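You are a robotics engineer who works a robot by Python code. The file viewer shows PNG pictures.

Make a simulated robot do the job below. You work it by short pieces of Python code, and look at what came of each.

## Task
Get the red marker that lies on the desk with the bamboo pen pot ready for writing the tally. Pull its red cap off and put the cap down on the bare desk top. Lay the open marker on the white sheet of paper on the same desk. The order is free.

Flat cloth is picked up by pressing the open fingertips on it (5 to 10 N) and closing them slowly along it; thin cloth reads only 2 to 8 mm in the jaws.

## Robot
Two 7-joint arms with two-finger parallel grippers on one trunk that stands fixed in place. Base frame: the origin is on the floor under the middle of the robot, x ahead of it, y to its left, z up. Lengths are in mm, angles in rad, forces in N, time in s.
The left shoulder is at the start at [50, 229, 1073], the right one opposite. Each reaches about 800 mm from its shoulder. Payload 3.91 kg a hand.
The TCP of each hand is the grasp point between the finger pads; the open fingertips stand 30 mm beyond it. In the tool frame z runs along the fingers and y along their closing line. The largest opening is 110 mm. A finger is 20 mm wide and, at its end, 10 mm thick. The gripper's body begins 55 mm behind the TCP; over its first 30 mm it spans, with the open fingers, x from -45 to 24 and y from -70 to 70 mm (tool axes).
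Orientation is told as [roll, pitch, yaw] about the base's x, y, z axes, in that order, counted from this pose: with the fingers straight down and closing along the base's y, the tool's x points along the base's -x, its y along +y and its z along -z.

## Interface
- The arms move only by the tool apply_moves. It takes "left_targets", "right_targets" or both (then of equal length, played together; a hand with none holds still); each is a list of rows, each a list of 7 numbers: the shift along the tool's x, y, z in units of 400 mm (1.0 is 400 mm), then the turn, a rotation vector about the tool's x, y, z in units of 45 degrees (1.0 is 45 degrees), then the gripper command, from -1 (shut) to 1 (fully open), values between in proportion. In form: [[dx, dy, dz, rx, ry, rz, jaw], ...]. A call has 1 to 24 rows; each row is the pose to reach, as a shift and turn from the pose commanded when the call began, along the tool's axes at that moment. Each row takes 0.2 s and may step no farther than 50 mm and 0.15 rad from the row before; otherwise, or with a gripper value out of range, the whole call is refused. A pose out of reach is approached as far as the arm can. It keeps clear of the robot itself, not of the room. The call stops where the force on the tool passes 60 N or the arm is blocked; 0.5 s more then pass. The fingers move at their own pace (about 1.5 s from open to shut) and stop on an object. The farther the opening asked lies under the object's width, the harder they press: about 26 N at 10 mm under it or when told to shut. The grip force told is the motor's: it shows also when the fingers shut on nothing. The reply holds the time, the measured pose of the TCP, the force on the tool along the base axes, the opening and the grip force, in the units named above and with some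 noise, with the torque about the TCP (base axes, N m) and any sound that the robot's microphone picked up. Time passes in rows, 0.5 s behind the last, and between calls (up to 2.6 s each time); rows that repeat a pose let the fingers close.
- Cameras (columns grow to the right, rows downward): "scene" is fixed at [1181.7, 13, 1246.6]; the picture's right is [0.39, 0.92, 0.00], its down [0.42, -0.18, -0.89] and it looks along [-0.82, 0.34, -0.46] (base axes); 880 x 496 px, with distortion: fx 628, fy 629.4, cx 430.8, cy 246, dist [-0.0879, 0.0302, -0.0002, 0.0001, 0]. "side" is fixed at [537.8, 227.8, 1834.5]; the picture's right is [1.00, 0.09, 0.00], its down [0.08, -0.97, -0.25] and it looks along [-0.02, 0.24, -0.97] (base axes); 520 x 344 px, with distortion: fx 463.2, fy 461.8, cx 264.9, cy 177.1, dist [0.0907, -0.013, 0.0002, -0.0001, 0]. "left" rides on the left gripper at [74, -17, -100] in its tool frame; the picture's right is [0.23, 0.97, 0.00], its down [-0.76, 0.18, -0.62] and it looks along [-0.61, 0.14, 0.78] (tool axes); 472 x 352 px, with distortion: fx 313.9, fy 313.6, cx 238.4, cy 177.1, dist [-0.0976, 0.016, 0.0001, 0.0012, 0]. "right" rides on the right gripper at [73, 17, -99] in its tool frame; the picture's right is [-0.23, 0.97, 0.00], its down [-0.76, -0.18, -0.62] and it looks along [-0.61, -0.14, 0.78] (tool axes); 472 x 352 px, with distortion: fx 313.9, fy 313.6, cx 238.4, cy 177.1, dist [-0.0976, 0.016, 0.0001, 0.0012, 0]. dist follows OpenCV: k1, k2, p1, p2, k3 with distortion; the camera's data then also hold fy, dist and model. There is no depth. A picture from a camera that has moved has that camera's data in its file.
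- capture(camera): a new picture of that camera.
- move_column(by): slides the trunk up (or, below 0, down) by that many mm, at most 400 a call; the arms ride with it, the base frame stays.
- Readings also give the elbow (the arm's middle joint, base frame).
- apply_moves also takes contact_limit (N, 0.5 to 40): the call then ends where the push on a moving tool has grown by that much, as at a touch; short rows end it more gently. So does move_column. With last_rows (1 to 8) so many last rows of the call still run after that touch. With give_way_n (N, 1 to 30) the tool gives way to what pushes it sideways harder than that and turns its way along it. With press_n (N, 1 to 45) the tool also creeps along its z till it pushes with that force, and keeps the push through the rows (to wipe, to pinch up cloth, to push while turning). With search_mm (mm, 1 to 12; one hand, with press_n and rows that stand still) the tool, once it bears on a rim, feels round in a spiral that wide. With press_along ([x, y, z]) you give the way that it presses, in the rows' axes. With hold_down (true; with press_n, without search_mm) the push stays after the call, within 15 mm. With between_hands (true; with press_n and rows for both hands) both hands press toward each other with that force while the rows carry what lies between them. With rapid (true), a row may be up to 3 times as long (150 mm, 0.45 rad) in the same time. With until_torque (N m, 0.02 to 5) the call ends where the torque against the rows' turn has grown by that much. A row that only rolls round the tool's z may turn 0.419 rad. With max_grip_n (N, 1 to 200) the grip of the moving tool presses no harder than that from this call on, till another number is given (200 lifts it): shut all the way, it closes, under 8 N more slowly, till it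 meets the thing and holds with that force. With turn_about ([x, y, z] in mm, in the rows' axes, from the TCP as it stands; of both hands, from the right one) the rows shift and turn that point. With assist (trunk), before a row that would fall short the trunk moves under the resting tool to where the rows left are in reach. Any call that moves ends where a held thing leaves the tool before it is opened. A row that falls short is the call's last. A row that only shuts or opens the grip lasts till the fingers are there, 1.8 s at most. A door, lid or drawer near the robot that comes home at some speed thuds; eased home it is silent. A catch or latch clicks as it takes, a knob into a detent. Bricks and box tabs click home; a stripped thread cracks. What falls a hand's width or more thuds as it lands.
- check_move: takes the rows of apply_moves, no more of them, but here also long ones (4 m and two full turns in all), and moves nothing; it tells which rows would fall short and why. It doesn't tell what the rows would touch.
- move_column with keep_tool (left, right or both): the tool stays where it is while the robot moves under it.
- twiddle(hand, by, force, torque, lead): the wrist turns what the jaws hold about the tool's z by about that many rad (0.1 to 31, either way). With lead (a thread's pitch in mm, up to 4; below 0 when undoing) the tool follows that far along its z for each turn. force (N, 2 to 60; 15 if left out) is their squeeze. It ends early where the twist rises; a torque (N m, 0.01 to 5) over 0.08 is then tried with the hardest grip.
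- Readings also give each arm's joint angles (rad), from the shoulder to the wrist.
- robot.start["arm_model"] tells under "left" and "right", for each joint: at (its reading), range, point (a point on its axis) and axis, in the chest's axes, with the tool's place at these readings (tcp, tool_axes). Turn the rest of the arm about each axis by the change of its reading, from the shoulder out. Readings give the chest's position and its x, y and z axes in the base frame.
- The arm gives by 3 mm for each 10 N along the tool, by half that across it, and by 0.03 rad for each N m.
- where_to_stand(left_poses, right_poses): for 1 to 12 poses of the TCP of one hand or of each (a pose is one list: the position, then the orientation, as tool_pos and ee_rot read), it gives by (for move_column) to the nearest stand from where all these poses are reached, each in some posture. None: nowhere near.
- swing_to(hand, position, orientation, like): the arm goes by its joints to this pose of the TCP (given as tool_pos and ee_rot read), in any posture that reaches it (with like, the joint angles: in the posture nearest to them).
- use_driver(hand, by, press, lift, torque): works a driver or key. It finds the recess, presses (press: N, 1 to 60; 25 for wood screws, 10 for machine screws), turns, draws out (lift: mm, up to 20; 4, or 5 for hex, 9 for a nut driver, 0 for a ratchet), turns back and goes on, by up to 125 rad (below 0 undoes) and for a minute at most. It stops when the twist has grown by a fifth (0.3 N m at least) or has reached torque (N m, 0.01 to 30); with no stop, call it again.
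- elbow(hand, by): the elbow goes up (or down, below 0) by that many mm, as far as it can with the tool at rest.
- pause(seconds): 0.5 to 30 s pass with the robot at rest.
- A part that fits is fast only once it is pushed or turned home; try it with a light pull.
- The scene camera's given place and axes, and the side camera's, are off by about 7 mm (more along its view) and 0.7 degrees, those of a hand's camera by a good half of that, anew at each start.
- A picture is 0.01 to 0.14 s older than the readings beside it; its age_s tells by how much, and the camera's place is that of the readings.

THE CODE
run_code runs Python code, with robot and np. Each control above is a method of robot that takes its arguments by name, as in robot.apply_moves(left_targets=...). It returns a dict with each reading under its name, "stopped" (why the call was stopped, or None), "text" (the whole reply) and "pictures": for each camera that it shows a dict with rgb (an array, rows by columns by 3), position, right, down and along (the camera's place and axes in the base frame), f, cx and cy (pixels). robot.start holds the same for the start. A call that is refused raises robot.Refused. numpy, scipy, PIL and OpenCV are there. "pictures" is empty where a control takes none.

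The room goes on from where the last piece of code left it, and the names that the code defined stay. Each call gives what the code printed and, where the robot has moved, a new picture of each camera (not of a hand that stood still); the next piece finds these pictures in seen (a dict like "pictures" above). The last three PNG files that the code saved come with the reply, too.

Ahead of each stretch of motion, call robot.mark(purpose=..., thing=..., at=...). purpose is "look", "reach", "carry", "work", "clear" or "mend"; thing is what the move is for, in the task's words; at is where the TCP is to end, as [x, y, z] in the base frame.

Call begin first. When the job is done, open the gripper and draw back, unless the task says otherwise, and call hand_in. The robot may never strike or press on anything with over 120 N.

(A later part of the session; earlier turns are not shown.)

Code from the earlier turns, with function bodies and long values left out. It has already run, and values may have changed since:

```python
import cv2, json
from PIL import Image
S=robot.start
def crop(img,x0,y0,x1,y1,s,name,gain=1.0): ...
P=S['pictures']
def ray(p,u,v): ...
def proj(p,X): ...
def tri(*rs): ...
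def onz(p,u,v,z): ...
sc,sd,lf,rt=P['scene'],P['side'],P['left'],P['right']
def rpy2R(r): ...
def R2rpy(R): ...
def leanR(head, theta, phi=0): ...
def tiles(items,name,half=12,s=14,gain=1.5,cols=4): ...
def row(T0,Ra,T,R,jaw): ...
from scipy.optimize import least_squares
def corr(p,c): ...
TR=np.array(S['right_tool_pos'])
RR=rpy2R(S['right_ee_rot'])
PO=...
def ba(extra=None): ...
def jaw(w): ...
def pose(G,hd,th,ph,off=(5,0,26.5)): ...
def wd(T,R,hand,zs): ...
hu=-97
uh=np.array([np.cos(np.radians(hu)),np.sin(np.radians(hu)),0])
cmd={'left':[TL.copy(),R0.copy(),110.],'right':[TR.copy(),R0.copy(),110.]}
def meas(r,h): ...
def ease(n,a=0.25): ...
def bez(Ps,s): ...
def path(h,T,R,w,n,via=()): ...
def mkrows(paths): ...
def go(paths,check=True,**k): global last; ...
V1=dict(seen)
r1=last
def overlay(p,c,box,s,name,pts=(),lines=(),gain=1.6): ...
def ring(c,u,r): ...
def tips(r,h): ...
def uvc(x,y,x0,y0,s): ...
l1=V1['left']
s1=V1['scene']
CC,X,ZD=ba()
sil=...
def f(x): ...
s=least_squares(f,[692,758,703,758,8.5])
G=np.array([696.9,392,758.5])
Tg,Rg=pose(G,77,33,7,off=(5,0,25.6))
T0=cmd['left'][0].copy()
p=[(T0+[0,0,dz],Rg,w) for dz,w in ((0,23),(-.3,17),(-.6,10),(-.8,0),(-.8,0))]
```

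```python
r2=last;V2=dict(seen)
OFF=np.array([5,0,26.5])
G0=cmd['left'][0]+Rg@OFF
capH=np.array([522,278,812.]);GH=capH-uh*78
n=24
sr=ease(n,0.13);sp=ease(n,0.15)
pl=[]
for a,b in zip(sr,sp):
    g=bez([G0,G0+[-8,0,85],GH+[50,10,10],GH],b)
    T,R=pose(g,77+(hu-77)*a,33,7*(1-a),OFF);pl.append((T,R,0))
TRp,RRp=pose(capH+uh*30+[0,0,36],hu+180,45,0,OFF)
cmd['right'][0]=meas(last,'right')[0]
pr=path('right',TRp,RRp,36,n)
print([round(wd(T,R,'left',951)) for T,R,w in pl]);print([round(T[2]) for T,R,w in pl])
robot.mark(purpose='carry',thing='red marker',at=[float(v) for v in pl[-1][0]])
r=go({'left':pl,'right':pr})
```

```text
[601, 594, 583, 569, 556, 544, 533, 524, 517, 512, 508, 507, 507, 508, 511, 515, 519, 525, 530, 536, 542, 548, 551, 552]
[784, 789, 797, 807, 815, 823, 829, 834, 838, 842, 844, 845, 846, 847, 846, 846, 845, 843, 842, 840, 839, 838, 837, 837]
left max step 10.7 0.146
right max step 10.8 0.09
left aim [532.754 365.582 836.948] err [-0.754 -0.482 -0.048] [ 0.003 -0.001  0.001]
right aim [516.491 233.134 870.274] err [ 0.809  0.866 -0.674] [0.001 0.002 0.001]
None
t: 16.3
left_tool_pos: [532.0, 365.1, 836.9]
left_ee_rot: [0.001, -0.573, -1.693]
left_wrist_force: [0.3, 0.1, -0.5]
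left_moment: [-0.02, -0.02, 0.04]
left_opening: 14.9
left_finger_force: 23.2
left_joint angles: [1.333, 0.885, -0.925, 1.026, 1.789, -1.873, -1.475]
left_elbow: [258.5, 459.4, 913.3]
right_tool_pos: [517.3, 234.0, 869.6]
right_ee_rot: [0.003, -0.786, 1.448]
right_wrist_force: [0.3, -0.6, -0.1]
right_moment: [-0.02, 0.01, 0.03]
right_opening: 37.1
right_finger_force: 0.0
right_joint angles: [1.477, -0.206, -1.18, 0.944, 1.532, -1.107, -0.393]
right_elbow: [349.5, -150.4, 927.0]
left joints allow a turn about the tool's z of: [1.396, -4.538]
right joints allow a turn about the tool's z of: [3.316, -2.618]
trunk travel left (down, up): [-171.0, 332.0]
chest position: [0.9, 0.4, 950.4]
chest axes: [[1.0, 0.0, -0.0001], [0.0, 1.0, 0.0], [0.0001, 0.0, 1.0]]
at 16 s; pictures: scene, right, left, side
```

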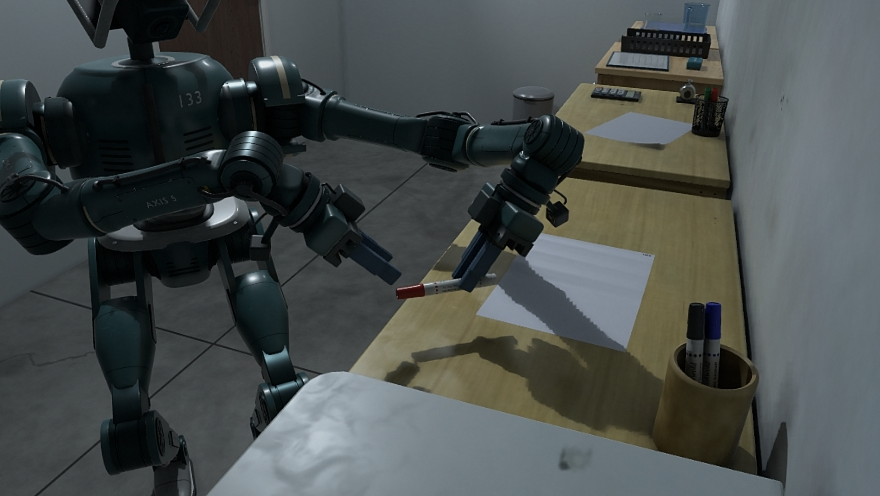

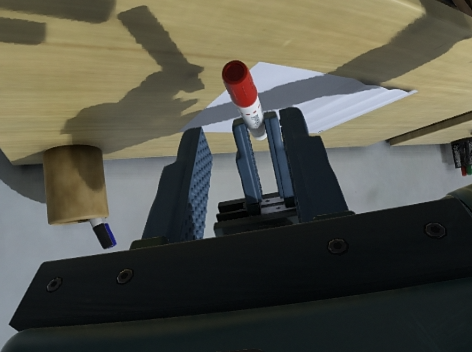

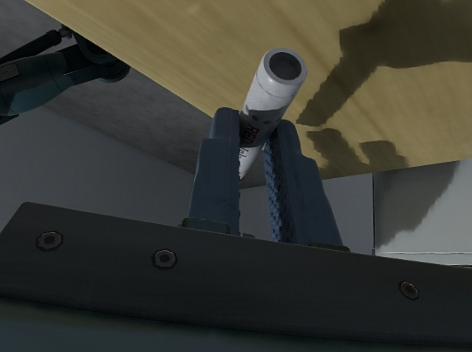

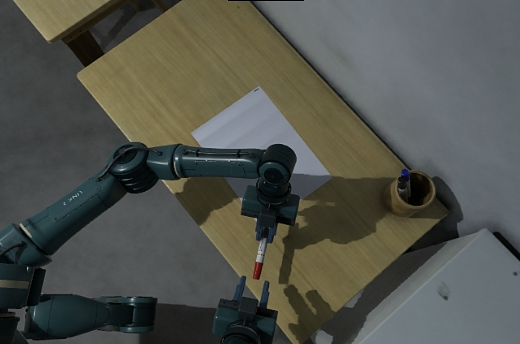

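```python
r3=last;V3=dict(seen)
T,R=meas(r3,'left');Gm=T+R@OFF;ut=Rg.T@np.array([np.cos(np.radians(77)),np.sin(np.radians(77)),0]);um=R@ut
print(Gm,um)
rings=[ring(Gm+um*d,um,rr) for d,rr in ((-42.5,8),(60.5,9),(96,7.5))]
overlay(V3['right'],'right',(170,40,320,190),7,'a.png',tips(r3,'left')+tips(r3,'right'),rings,gain=1.2)
overlay(V3['scene'],'scene',(370,245,510,320),9,'b.png',tips(r3,'left')+tips(r3,'right'),rings)
overlay(V3['side'],'side',(220,215,300,310),10,'c.png',tips(r3,'left')+tips(r3,'right'),rings)
```

```text
[530.787 355.007 811.922] [-0.121 -0.993 -0.003]
at 16 s; pictures: a.png, b.png, c.png
```

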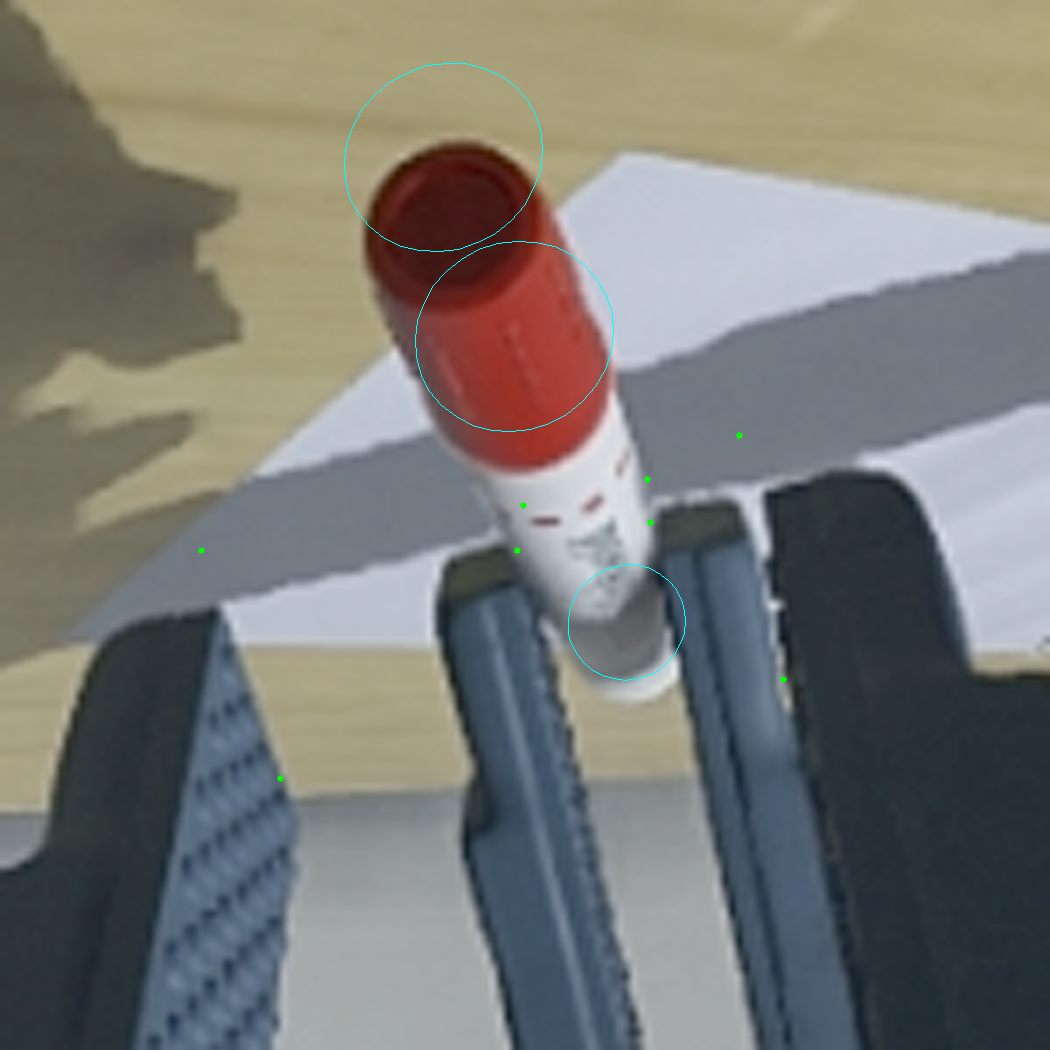

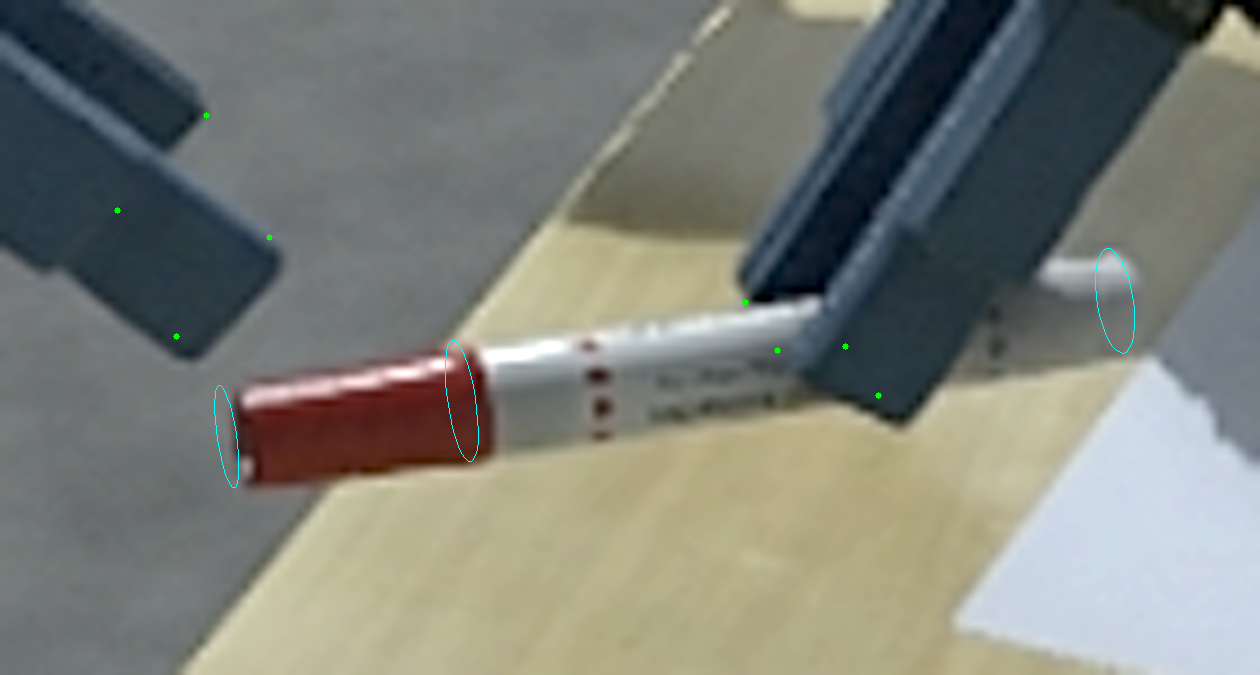

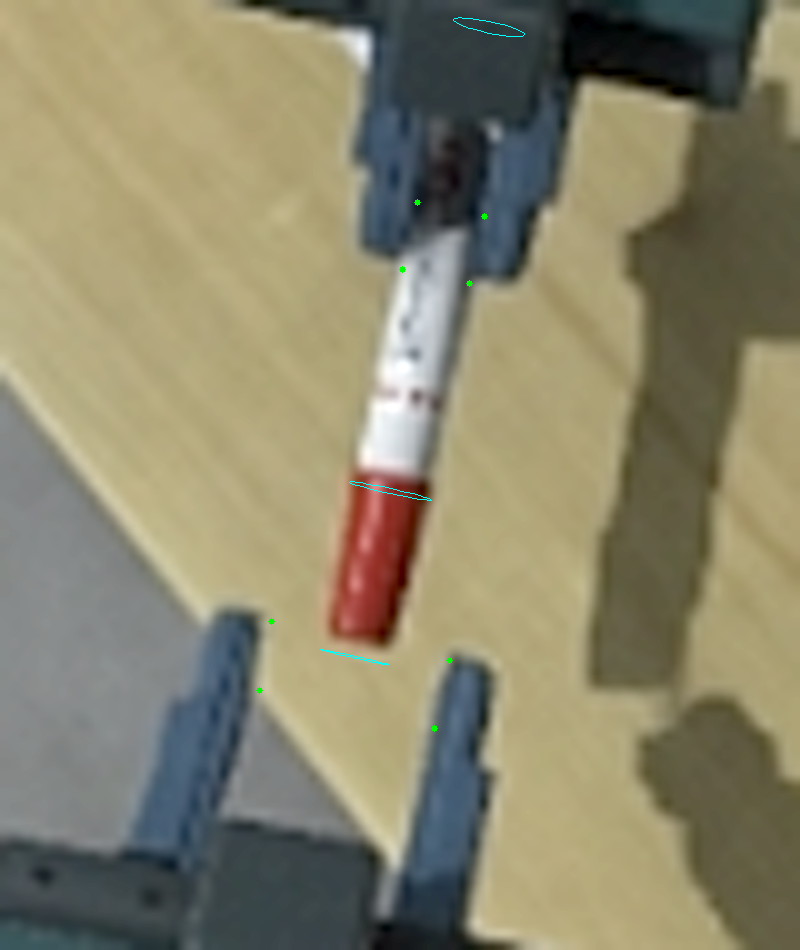

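```python
def camtool(p,r,h):
    T,R=meas(r,h);return R.T@(p['position']-T),R.T@p['along'],R.T@p['right']
print(camtool(P['right'],S,'right'));print(camtool(V1['right'],r1,'right'));print(camtool(V3['right'],r3,'right'))
print(camtool(P['left'],S,'left'));print(camtool(V1['left'],r1,'left'));print(camtool(V3['left'],r3,'left'))
print({a:b for a,b in V3['right'].items() if a!='rgb'})
c=robot.capture(camera='right');print(c['text']);print({a:b for a,b in c['pictures']['right'].items() if a!='rgb'})
print(proj(corr(V3['right'],CC['right']),tips(r3,'right')))
print(proj(corr(P['right'],CC['right']),[TR+RR@[x,y,30] for x in(-9.6,9.6) for y in(-18.5,18.5)]))
```

```text
(array([ 75.082,  18.575, -99.457]), array([-0.606, -0.144,  0.782]), array([-0.229,  0.973,  0.002]))
(array([ 73.582,  19.073, -98.855]), array([-0.606, -0.144,  0.782]), array([-0.228,  0.974,  0.003]))
(array([ 70.31 ,  18.405, -98.5  ]), array([-0.607, -0.141,  0.782]), array([-0.226,  0.974,  0.   ]))
(array([  74.117,  -17.626, -100.657]), array([-0.607,  0.144,  0.782]), array([ 0.227,  0.974, -0.002]))
(array([ 73.424, -17.686, -99.994]), array([-0.606,  0.14 ,  0.783]), array([0.226, 0.974, 0.001]))
(array([ 73.9  , -17.427, -98.753]), array([-0.605,  0.142,  0.783]), array([ 0.227,  0.974, -0.001]))
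{'position': array([484.7, 117.7, 889.5]), 'right': array([-0.948,  0.276,  0.162]), 'down': array([0.189, 0.075, 0.979]), 'along': array([ 0.258,  0.958, -0.124]), 'f': 313.9, 'cx': 238.4, 'cy': 177.1, 'fy': 313.6, 'dist': array([-0.098,  0.016,  0.   ,  0.001,  0.   ]), 'model': 'radial', 'age_s': 0.039}
taken
{'position': array([484.7, 117.7, 889.5]), 'right': array([-0.948,  0.276,  0.162]), 'down': array([0.189, 0.075, 0.979]), 'along': array([ 0.258,  0.958, -0.124]), 'f': 313.9, 'cx': 238.4, 'cy': 177.1, 'fy': 313.6, 'dist': array([-0.098,  0.016,  0.   ,  0.001,  0.   ]), 'model': 'radial', 'age_s': 0.039}
[[209.493 150.665]
 [281.344 136.517]
 [198.144 118.118]
 [275.138 101.699]]
[[213.057 157.07 ]
 [283.153 143.349]
 [202.08  125.759]
 [277.105 109.873]]
at 16 s; pictures: none, as the robot has not moved
```

```python
def handcam(h,r,p):
    q=corr(P[h],CC[h]);T0,Ra=meas(S,h);T,R=meas(r,h);M=R@Ra.T
    q['position']=T+M@(q['position']-T0)
    for k in('right','down','along'):q[k]=M@q[k]
    q['rgb']=p['rgb'];return q
hr=handcam('right',r3,V3['right']);sc2=corr(sc,CC['scene']);sd2=corr(sd,CC['side'])
for nm,a,b,c in (('end',(234.1,71.6),(396.5,293.1),(255.5,278.8)),('base',(243.1,93.5),(423.2,289.2),(258.8,262.2))):
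    print(nm,tri(ray(hr,*a),ray(sc2,*b),ray(sd2,*c)),tri(ray(sc2,*b),ray(sd2,*c)),tri(ray(hr,*a),ray(sc2,*b)))
print(Gm+um*93,Gm+um*58)
print('left tips in right cam',[(uv-[170,40]+.5)*7 for uv in proj(hr,tips(r3,'left'))])
```

```text
end (array([520.184, 262.265, 811.289]), [0.4, 0.3, 0.5]) (array([519.872, 262.383, 811.23 ]), [0.3, 0.3]) (array([520.412, 261.795, 811.49 ]), [0.1, 0.1])
base (array([524.45 , 297.87 , 810.695]), [1.0, 0.6, 0.7]) (array([523.864, 298.118, 810.902]), [0.2, 0.2]) (array([524.995, 297.662, 810.866]), [0.7, 0.7])
[519.501 262.695 811.647] [523.748 297.436 811.75 ]
left tips in right cam [array([663.053, 555.583]), array([532.185, 583.057]), array([659.103, 510.046]), array([536.902, 536.025])]
at 16 s; pictures: none, as the robot has not moved
```

```python
OFR=np.array([4.6,0,25.0])
CG=np.array([522.7,281.3,811.0])
TRg,RRg=pose(CG,hu+180,45,0,OFR)
cmd['right'][0]=meas(last,'right')[0];cmd['left'][0]=meas(last,'left')[0]
robot.mark(purpose='reach',thing='red cap',at=[float(v) for v in TRg])
p=path('right',TRg,RRg,28,6)
p+=[(TRg,RRg,w) for w in (22,15,0)]
r=go({'right':p})
r4=last;V4=None
```

```text
right max step 10.8 0.0
right aim [520.942 266.983 831.93 ] err [0.658 1.017 0.77 ] [-0.001  0.002  0.004]
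None
t: 18.9
left_tool_pos: [532.1, 365.3, 837.1]
left_ee_rot: [0.0, -0.572, -1.69]
left_wrist_force: [0.9, -0.6, 0.1]
left_mean force: [0.0, -0.01, -0.31]
left_moment: [0.0, -0.03, 0.0]
left_opening: 14.9
left_finger_force: 23.4
left_joint angles: [1.333, 0.885, -0.925, 1.026, 1.789, -1.871, -1.473]
left_elbow: [258.5, 459.4, 913.3]
right_tool_pos: [521.6, 268.0, 832.7]
right_ee_rot: [0.002, -0.784, 1.451]
right_wrist_force: [-0.6, -0.2, 0.1]
right_mean force: [-0.17, -0.14, 0.22]
right_moment: [0.0, -0.02, -0.01]
right_opening: 15.9
right_finger_force: 24.9
right_joint angles: [1.436, -0.337, -1.19, 0.747, 1.513, -1.047, -0.492]
right_elbow: [336.1, -106.9, 922.2]
right joints allow a turn about the tool's z of: [3.491, -2.443]
trunk travel left (down, up): [-171.0, 332.0]
chest position: [0.8, 0.4, 950.4]
chest axes: [[1.0, 0.0, 0.0], [0.0, 1.0, 0.0], [0.0, 0.0, 1.0]]
at 19 s; pictures: scene, right, side
```

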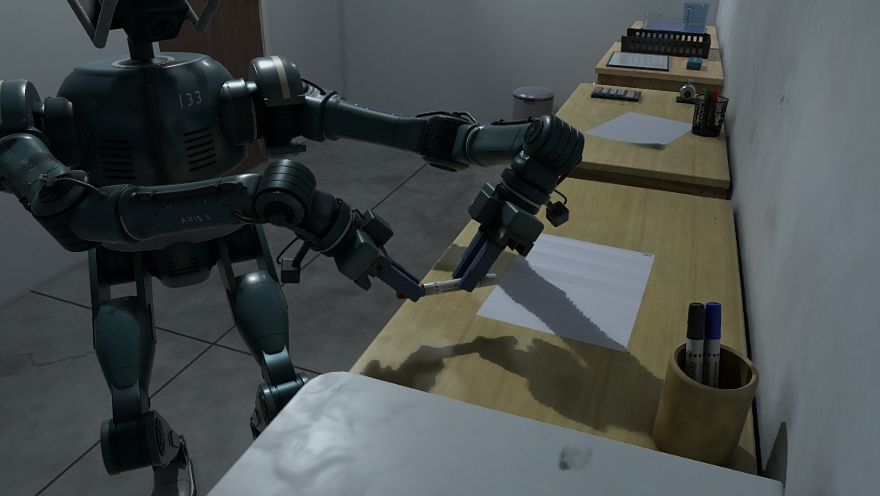

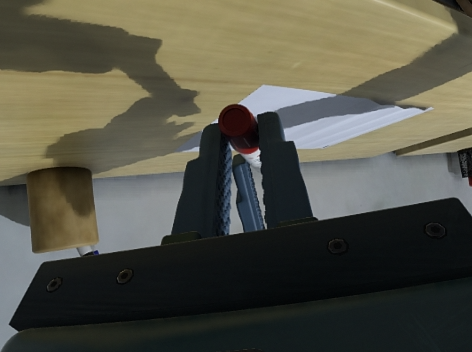

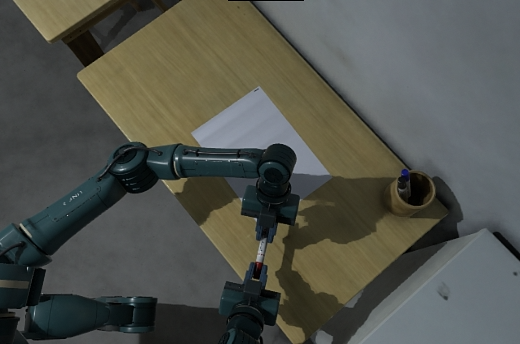

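```python
V4=dict(seen)
T0,Ra,_=cmd['left']
robot.mark(purpose='work',thing='red cap',at=[float(v) for v in T0-uh*22])
p=[(T0-uh*d,Ra,0) for d in (1,3,5,7,9,11,13,15.5,18,20.5,22)]
r=go({'left':p});r5=last
```

```text
left max step 2.5 0
left aim [534.681 386.936 836.9  ] err [0.719 1.964 0.   ] [0.003 0.    0.001]
None
t: 21.4
left_tool_pos: [535.4, 388.9, 836.9]
left_ee_rot: [-0.001, -0.573, -1.691]
left_wrist_force: [0.6, 0.0, -0.4]
left_moment: [0.01, 0.01, 0.0]
left_opening: 14.9
left_finger_force: 23.0
left_joint angles: [1.361, 0.873, -0.927, 0.922, 1.761, -1.908, -1.555]
left_elbow: [258.5, 456.0, 917.6]
right_tool_pos: [521.9, 268.0, 832.9]
right_ee_rot: [0.001, -0.782, 1.454]
right_wrist_force: [-0.4, 0.3, -0.2]
right_moment: [0.0, -0.03, -0.03]
right_opening: 15.9
right_finger_force: 25.0
right_joint angles: [1.436, -0.339, -1.189, 0.745, 1.515, -1.049, -0.494]
right_elbow: [336.1, -106.9, 922.2]
left joints allow a turn about the tool's z of: [1.396, -4.538]
trunk travel left (down, up): [-171.0, 332.0]
chest position: [0.8, 0.4, 950.4]
chest axes: [[1.0, 0.0, 0.0], [0.0, 1.0, -0.0001], [0.0, 0.0001, 1.0]]
heard: pop
at 21 s; pictures: scene, left, side
```

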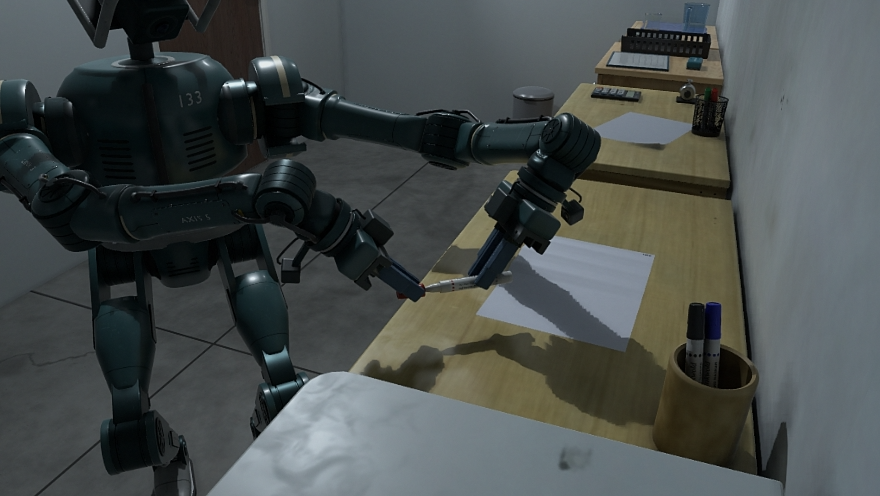

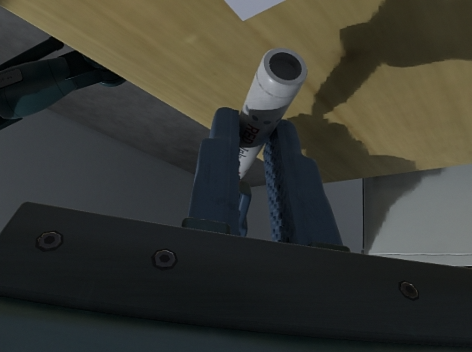

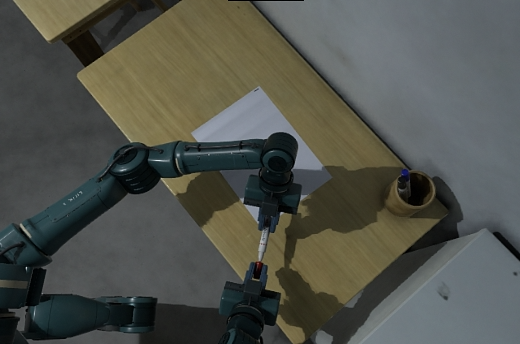

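```python
V5=dict(seen)
crop(V5['scene']['rgb'],380,245,530,320,9,'a.png',1.7)
c=robot.capture(camera='right')['pictures']['right']
Image.fromarray(cv2.resize(np.hstack([V4['right']['rgb'][80:190,190:290],c['rgb'][80:190,190:290]]),None,fx=6,fy=6,interpolation=cv2.INTER_CUBIC)).save('b.png')
mid=(X['A']+X['B'])/2;ax=((X['C']+X['D'])/2-mid);ax[2]=0;ax/=np.linalg.norm(ax)
print(mid,ax,np.degrees(np.arctan2(ax[1],ax[0])))
PM=mid+ax*100
CP=np.array([578,292,750.])
overlay(V1['side'],'side',(150,60,420,344),4,'c.png',[PM,CP,mid+ax*148],[ring(CP,np.array([0,0.01,1.]),25)],gain=1.3)
print(PM,wd(*pose(CP+[0,0,8],47,45,0,OFR),'right',951))
```

```text
[601.    448.508 749.305] [-0.663  0.748  0.   ] 131.5459006775684
[534.678 523.351 749.305] 594.355179780864
at 21 s; pictures: a.png, b.png, c.png
```

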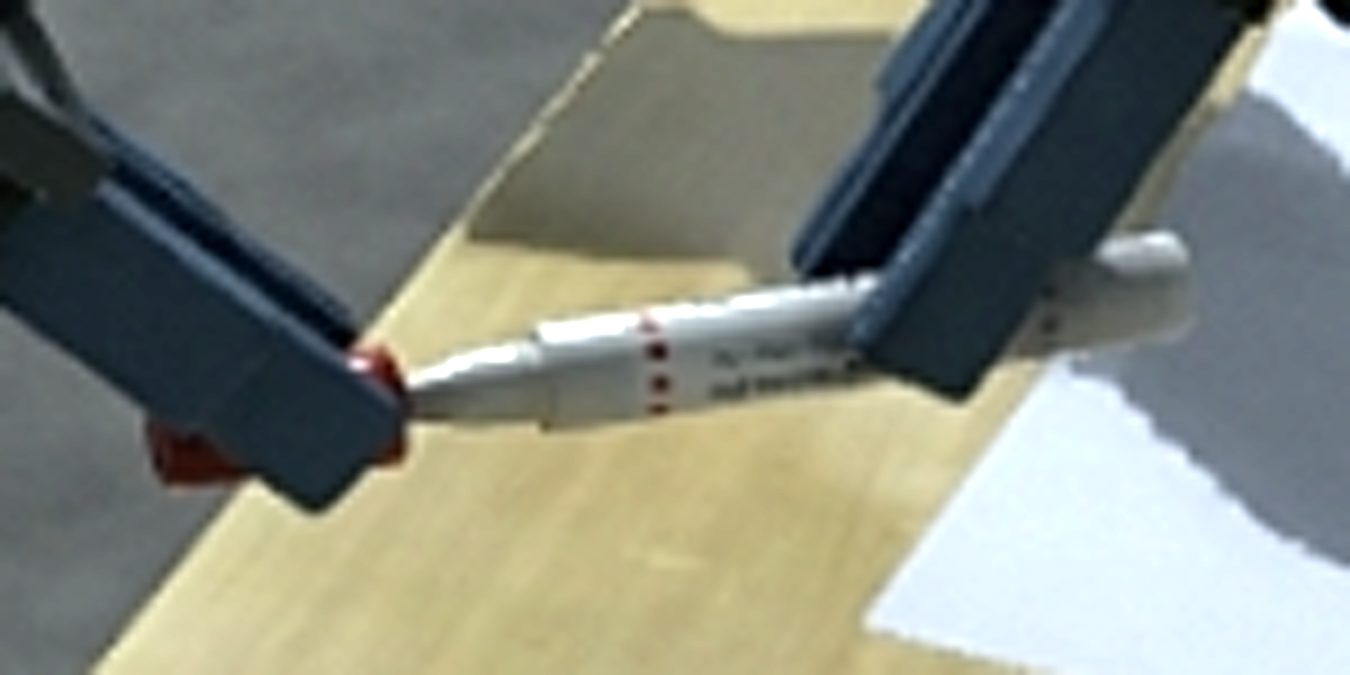

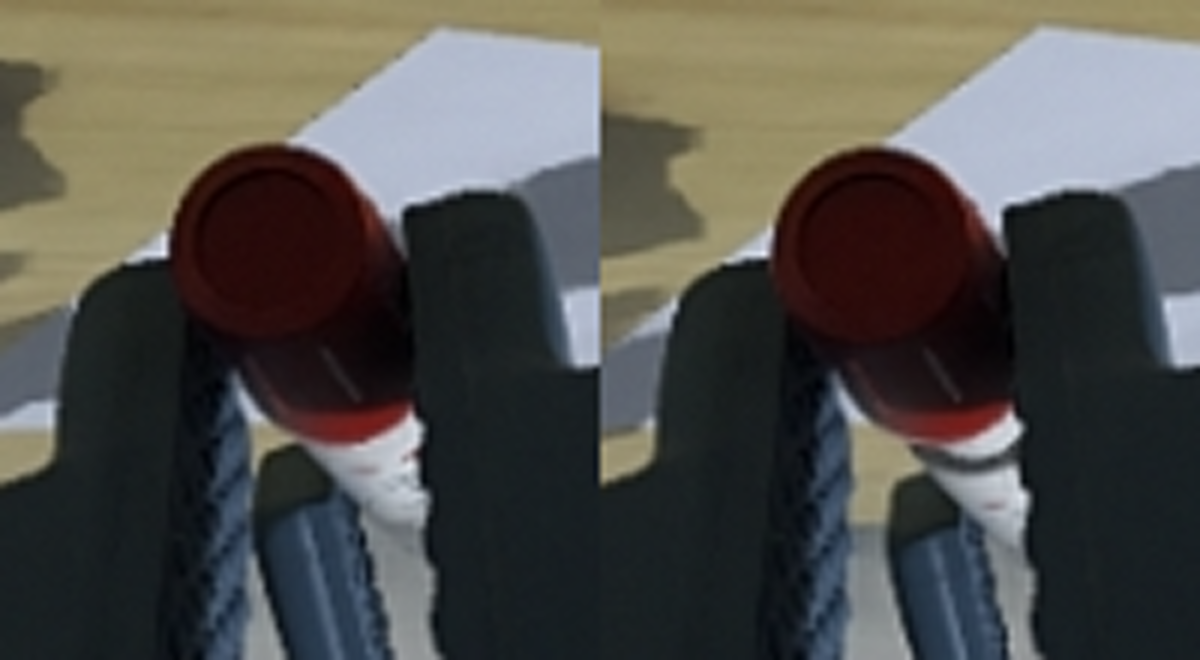

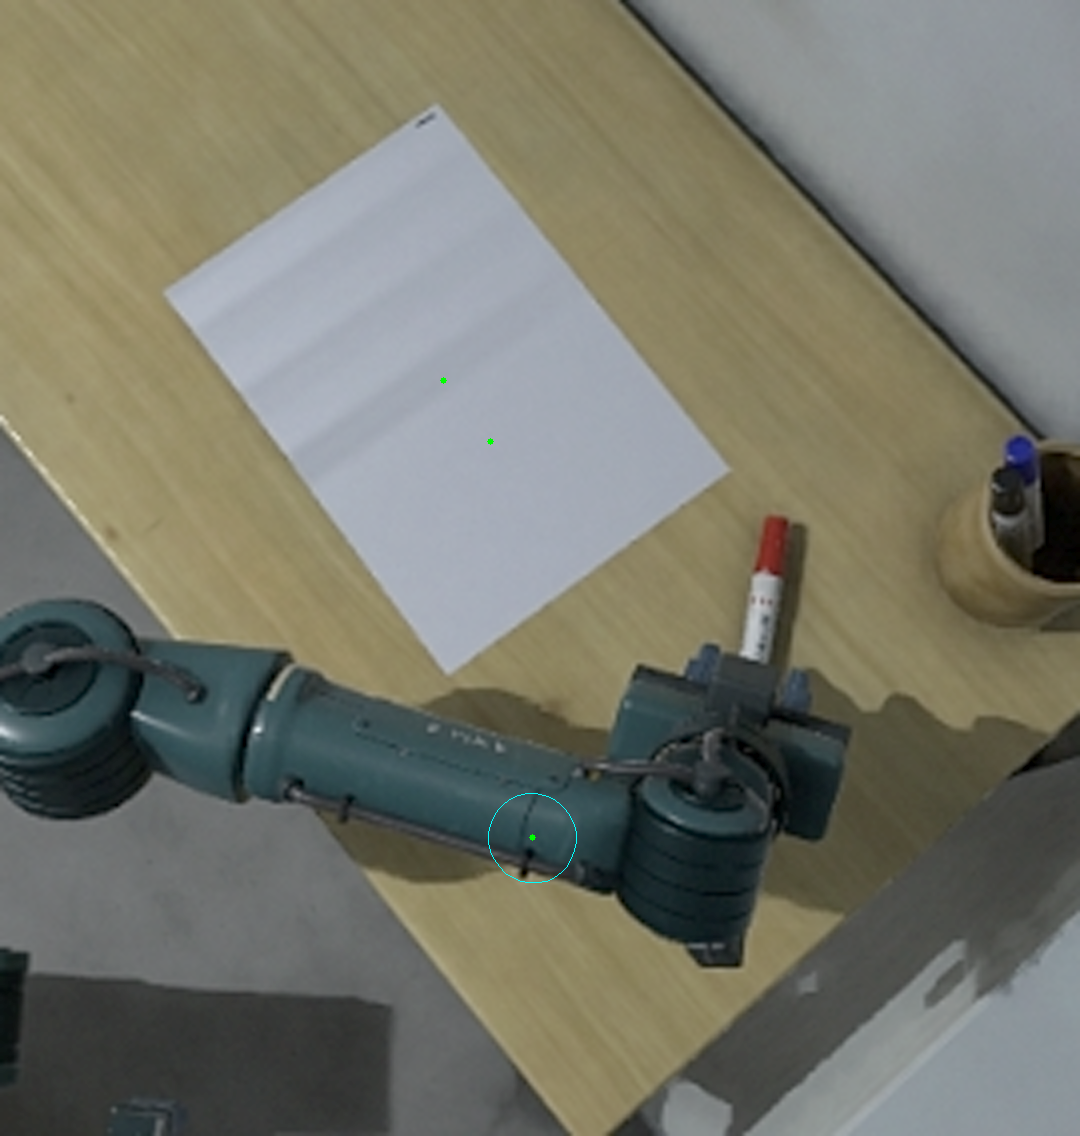

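```python
for h in cmd: cmd[h][0]=meas(last,h)[0]
T0,Ra,_=cmd['left'];G0=T0+Ra@OFF
hf=-12;uf=np.array([np.cos(np.radians(hf)),np.sin(np.radians(hf)),0])
GP=mid+ax*92-uf*21;GP[2]=758.4
pl=[(T0-uh*d,Ra,0) for d in (3,9,17,27)]
n=16
def easeout(n,a=0.35):
    t=(np.arange(n)+.5)/n;v=np.minimum(1,(1-t)/a);return np.cumsum(v)/v.sum()
G1=G0-uh*27
for a,b in zip(ease(n,0.25),easeout(n)):
    g=bez([G1,G1-uh*45,GP+[0,0,55],GP+[0,0,9]],b)
    pl.append((*pose(g,hu+(hf-hu)*a,33,0,OFF),0))
Tr0,Rr0,_=cmd['right'];C0=Tr0+Rr0@OFR
CP=np.array([577,292,758.6])
pr=[(Tr0,Rr0,0)]*5
for a in ease(n-1,0.3):
    g=bez([C0,CP+[0,0,50],CP+[0,0,7]],a)
    pr.append((*pose(g,83+(48-83)*a,45,0,OFR),0))
print([round(wd(T,R,'left',951)) for T,R,w in pl]);print([round(wd(T,R,'right',951)) for T,R,w in pr])
robot.mark(purpose='carry',thing='open marker and red cap',at=[float(v) for v in pl[-1][0]])
r=go({'left':pl,'right':pr});r6=last
```

```text
[567, 570, 575, 581, 585, 587, 585, 580, 573, 565, 556, 546, 536, 525, 514, 502, 491, 484, 479, 478]
[583, 583, 583, 583, 583, 583, 584, 586, 588, 590, 591, 592, 593, 593, 594, 594, 594, 593, 593, 593]
left max step 12.0 0.124
right max step 7.6 0.058
Traceback (most recent call last):
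  File "code20", line 22, in <module>
    r=go({'left':pl,'right':pr});r6=last
  File "code8", line 28, in go
    t=robot.check_move(**kw)['text'];assert t=='every row is in reach',t
                                            ^^^^^^^^^^^^^^^^^^^^^^^^^^
AssertionError: right hand would fall short: row 16, 17, 18, 19, 20 (row 16: joint 2 at its end (1 is at the shoulder); short by 7.0 mm and 0.052 rad; no clear posture reaches the last pose from here; it does with the tool turned by [0.192, -0.175, 0.0] rad about the base axes; with assist the robot looks for a place from which the rows are in reach)
at 21 s; pictures: scene, side
```

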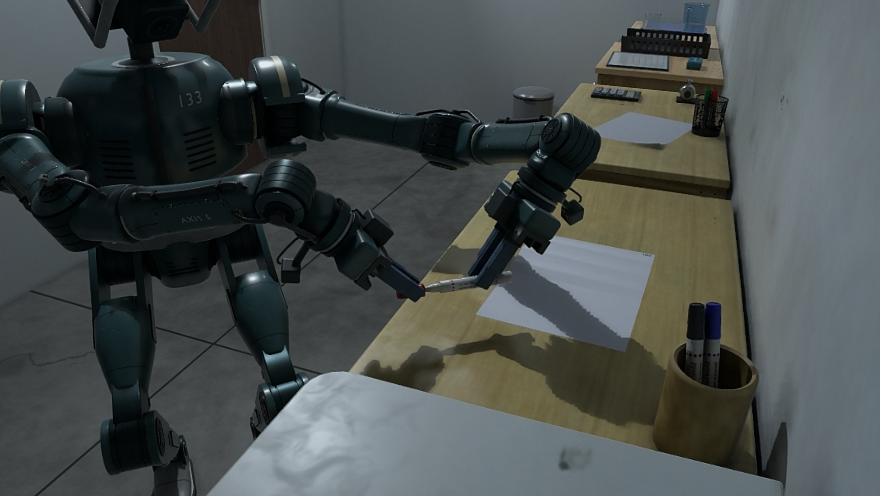

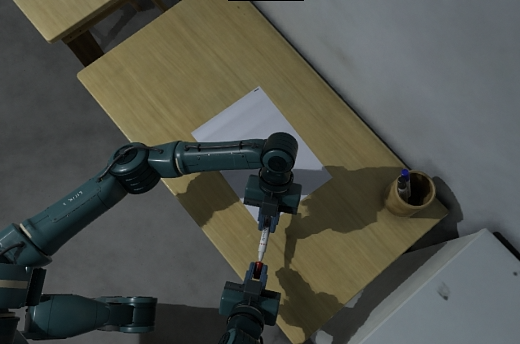

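```python
ok=False
for cx_,cy_,hc in ((594,268,56),(598,262,56),(600,256,58)):
    CP=np.array([cx_,cy_,758.6])
    pr=[(Tr0,Rr0,0)]*5
    for a in ease(n-1,0.3):
        g=bez([C0,CP+[0,0,50],CP+[0,0,7]],a)
        pr.append((*pose(g,83+(hc-83)*a,45,0,OFR),0))
    ex=lambda p:p+[(p[-1][0]-[0,0,11],p[-1][1],0)]
    t=robot.check_move(**mkrows({'left':ex(pl),'right':ex(pr)}))['text'];print(CP,hc,wd(*pr[-1][:2],'right',951),t)
    if t=='every row is in reach' and cx_>594: ok=True;break
if ok:
    robot.mark(purpose='carry',thing='open marker and red cap',at=[float(v) for v in pl[-1][0]])
    r=go({'left':pl,'right':pr},check=False);r6=last
```

```text
left max step 12.0 0.124
right max step 11.0 0.045
[594.  268.  758.6] 56 594.029341999627 every row is in reach
left max step 12.0 0.124
right max step 11.0 0.045
[598.  262.  758.6] 56 593.4015419609027 every row is in reach
left max step 12.0 0.124
right max step 11.0 0.045
left aim [509.426 523.858 792.348] err [ 0.574 -1.758 -0.748] [ 0.001 -0.002 -0.001]
right aim [589.934 250.041 786.53 ] err [-1.134  0.859  0.17 ] [0.002 0.    0.   ]
None
t: 25.8
left_tool_pos: [510.0, 522.1, 791.6]
left_ee_rot: [0.002, -0.578, -0.212]
left_wrist_force: [0.0, -0.5, 0.0]
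left_moment: [0.02, 0.03, 0.03]
left_opening: 14.9
left_finger_force: 23.2
left_joint angles: [1.014, 1.424, -0.93, 1.485, 1.592, -1.086, -0.199]
left_elbow: [109.7, 532.4, 926.0]
right_tool_pos: [588.8, 250.9, 786.7]
right_ee_rot: [0.002, -0.787, 0.976]
right_wrist_force: [0.0, -1.4, -0.4]
right_moment: [0.01, -0.03, 0.0]
right_opening: 15.9
right_finger_force: 24.4
right_joint angles: [1.421, -0.368, -1.349, 0.634, 1.264, -0.831, 0.003]
right_elbow: [330.2, -99.9, 910.0]
left joints allow a turn about the tool's z of: [2.793, -3.142]
right joints allow a turn about the tool's z of: [2.967, -2.967]
trunk travel left (down, up): [-171.0, 332.0]
chest position: [0.8, 0.4, 949.9]
chest axes: [[1.0, 0.0, -0.0001], [0.0, 1.0, 0.0], [0.0001, 0.0, 1.0]]
at 26 s; pictures: scene, right, left, side
```

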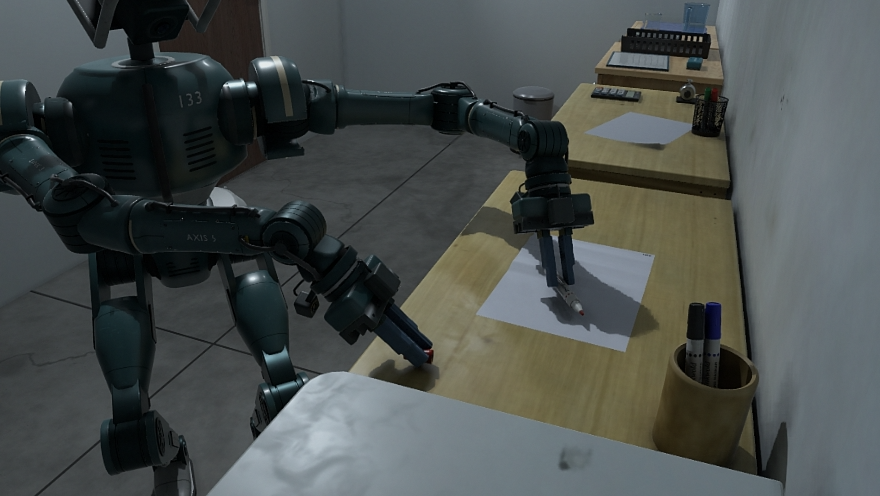

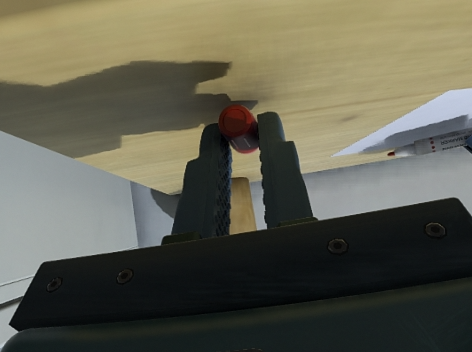

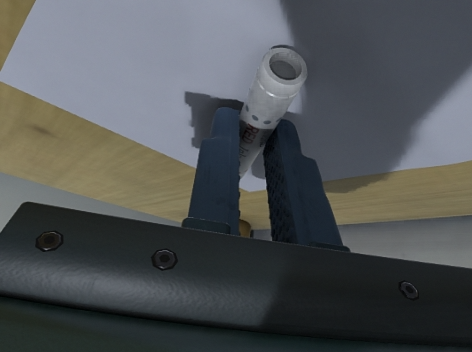

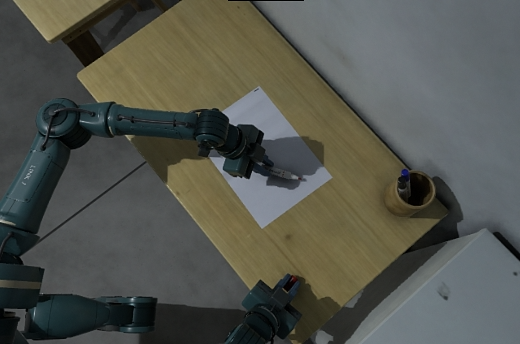

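```python
for h in cmd: cmd[h][0]=meas(last,h)[0]
for h,thing,ds in (('right','red cap',(1.5,3.2,4.6,5.7,6.6,7.4,8.2,9,9.8,10.6,11.4)),('left','open marker',(1.8,3.8,5.5,6.7,7.6,8.4,9.2,10,10.8,11.6,12.4))):
    T0,Ra,_=cmd[h]
    robot.mark(purpose='carry',thing=thing,at=[float(v) for v in T0-[0,0,8]])
    r=go({h:[(T0-[0,0,d],Ra,0) for d in ds]},check=False,contact_limit=2.5)
    cmd[h][1]=Ra
```

```text
right max step 1.7 0
right aim [588.8 250.9 775.3] err [-0.7 -1.2  5.7] [0.002 0.    0.   ]
stopped in row 8 (right hand): the force on the tool changed by as much as was asked; the commanded pose now lies on the row's line, as far along as the tool got
t: 27.9
left_tool_pos: [509.7, 522.2, 791.6]
left_ee_rot: [0.002, -0.576, -0.211]
left_wrist_force: [-0.6, 0.3, -0.6]
left_moment: [0.01, 0.01, -0.01]
left_opening: 14.9
left_finger_force: 23.4
left_joint angles: [1.014, 1.424, -0.93, 1.485, 1.592, -1.086, -0.201]
left_elbow: [109.7, 532.4, 926.0]
right_tool_pos: [588.1, 249.7, 781.0]
right_ee_rot: [0.002, -0.787, 0.976]
right_wrist_force: [-0.1, -0.2, 0.8]
right_moment: [0.0, -0.05, 0.01]
right_opening: 15.9
right_finger_force: 24.5
right_joint angles: [1.408, -0.363, -1.354, 0.635, 1.26, -0.822, 0.0]
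right_elbow: [328.9, -102.6, 909.4]
right joints allow a turn about the tool's z of: [2.967, -2.967]
trunk travel left (down, up): [-170.0, 333.0]
chest position: [0.8, 0.4, 950.3]
chest axes: [[1.0, 0.0, 0.0001], [0.0, 1.0, 0.0], [-0.0001, 0.0, 1.0]]
stopped in row 8 (right hand): the force on the tool changed by as much as was asked; the commanded pose now lies on the row's line, as far along as the tool got
left max step 2.0 0
left aim [510.  522.1 779.2] err [-0.5  0.9  3.8] [ 0.003 -0.003  0.002]
stopped in row 10 (left hand): the force on the tool changed by as much as was asked; the commanded pose now lies on the row's line, as far along as the tool got
t: 30.5
left_tool_pos: [509.5, 523.0, 783.0]
left_ee_rot: [0.004, -0.578, -0.21]
left_wrist_force: [-0.6, 0.8, 0.7]
left_moment: [0.03, -0.01, 0.03]
left_opening: 14.9
left_finger_force: 23.0
left_joint angles: [0.995, 1.424, -0.937, 1.485, 1.593, -1.059, -0.202]
left_elbow: [108.0, 531.9, 926.9]
right_tool_pos: [588.1, 249.8, 781.0]
right_ee_rot: [0.002, -0.787, 0.976]
right_wrist_force: [0.4, 0.0, 0.1]
right_moment: [0.0, -0.01, -0.02]
right_opening: 15.9
right_finger_force: 24.4
right_joint angles: [1.408, -0.365, -1.354, 0.634, 1.262, -0.822, 0.0]
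right_elbow: [328.7, -98.3, 908.5]
left joints allow a turn about the tool's z of: [2.793, -3.142]
trunk travel left (down, up): [-170.0, 333.0]
chest position: [0.8, 0.4, 950.3]
chest axes: [[1.0, 0.0, 0.0001], [0.0, 1.0, 0.0], [-0.0001, 0.0, 1.0]]
stopped in row 10 (left hand): the force on the tool changed by as much as was asked; the commanded pose now lies on the row's line, as far along as the tool got
at 30 s; pictures: scene, right, left, side
```

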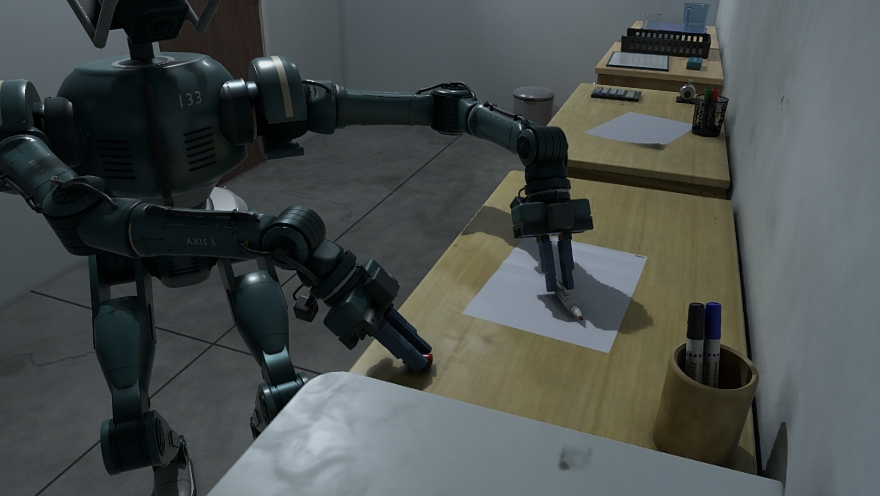

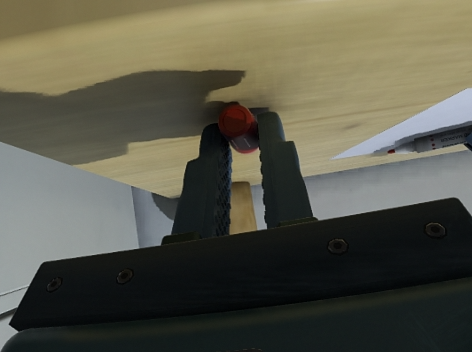

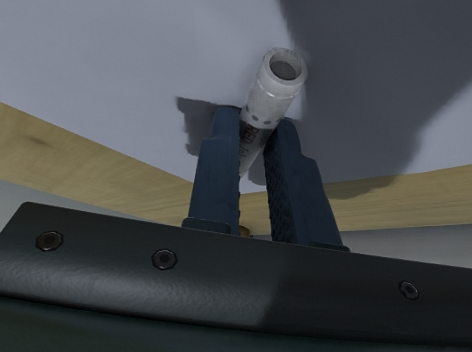

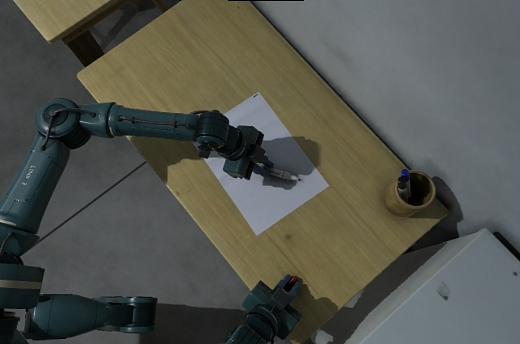

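```python
V7=dict(seen);r7=last
def paper(img):
    f=img.astype(float);m=((f[...,2]>f[...,0]+2)&(f[...,2]>120)).astype(np.uint8)
    m[:, :170]=0;m[:75]=0;m[:,345:]=0;m[260:]=0
    yy,xx=np.nonzero(m);k=(yy>(xx-250)*1.05+20);yy,xx=yy[k],xx[k]
    out={}
    for nm,sel in (('A',xx==xx.max()),('B',yy==yy.max()),('D',yy==yy.min())):
        out[nm]=(onz(sd2,xx[sel].mean(),yy[sel].mean(),ZD)-X[nm])[:2]
    return out
print(paper(V1['side']['rgb']));print(paper(V7['side']['rgb']))
c=robot.capture(camera='side');print(c.get('t'),c['pictures']['side']['age_s'],paper(c['pictures']['side']['rgb']))
for k,p_ in r7['pictures'].items():
    if k=='side':print('in reply',p_['age_s'],paper(p_['rgb']))
crop(V7['scene']['rgb'],450,215,670,365,6,'a.png',1.6)
crop(V7['right']['rgb'],320,70,472,180,8,'b.png',1.5)
crop(V7['left']['rgb'],150,20,370,200,5,'c.png',1.8)
```

```text
{'A': array([ 26.444, -69.313]), 'B': array([-106.383,  -40.316]), 'D': array([-0.497, -4.015])}
{'A': array([-11.483, -20.294]), 'B': array([ -9.396, -10.961]), 'D': array([ -1.518, -20.461])}
None 0.022 {'A': array([-11.483, -20.294]), 'B': array([ -9.396, -10.961]), 'D': array([ -1.518, -20.461])}
at 30 s; pictures: a.png, b.png, c.png
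```

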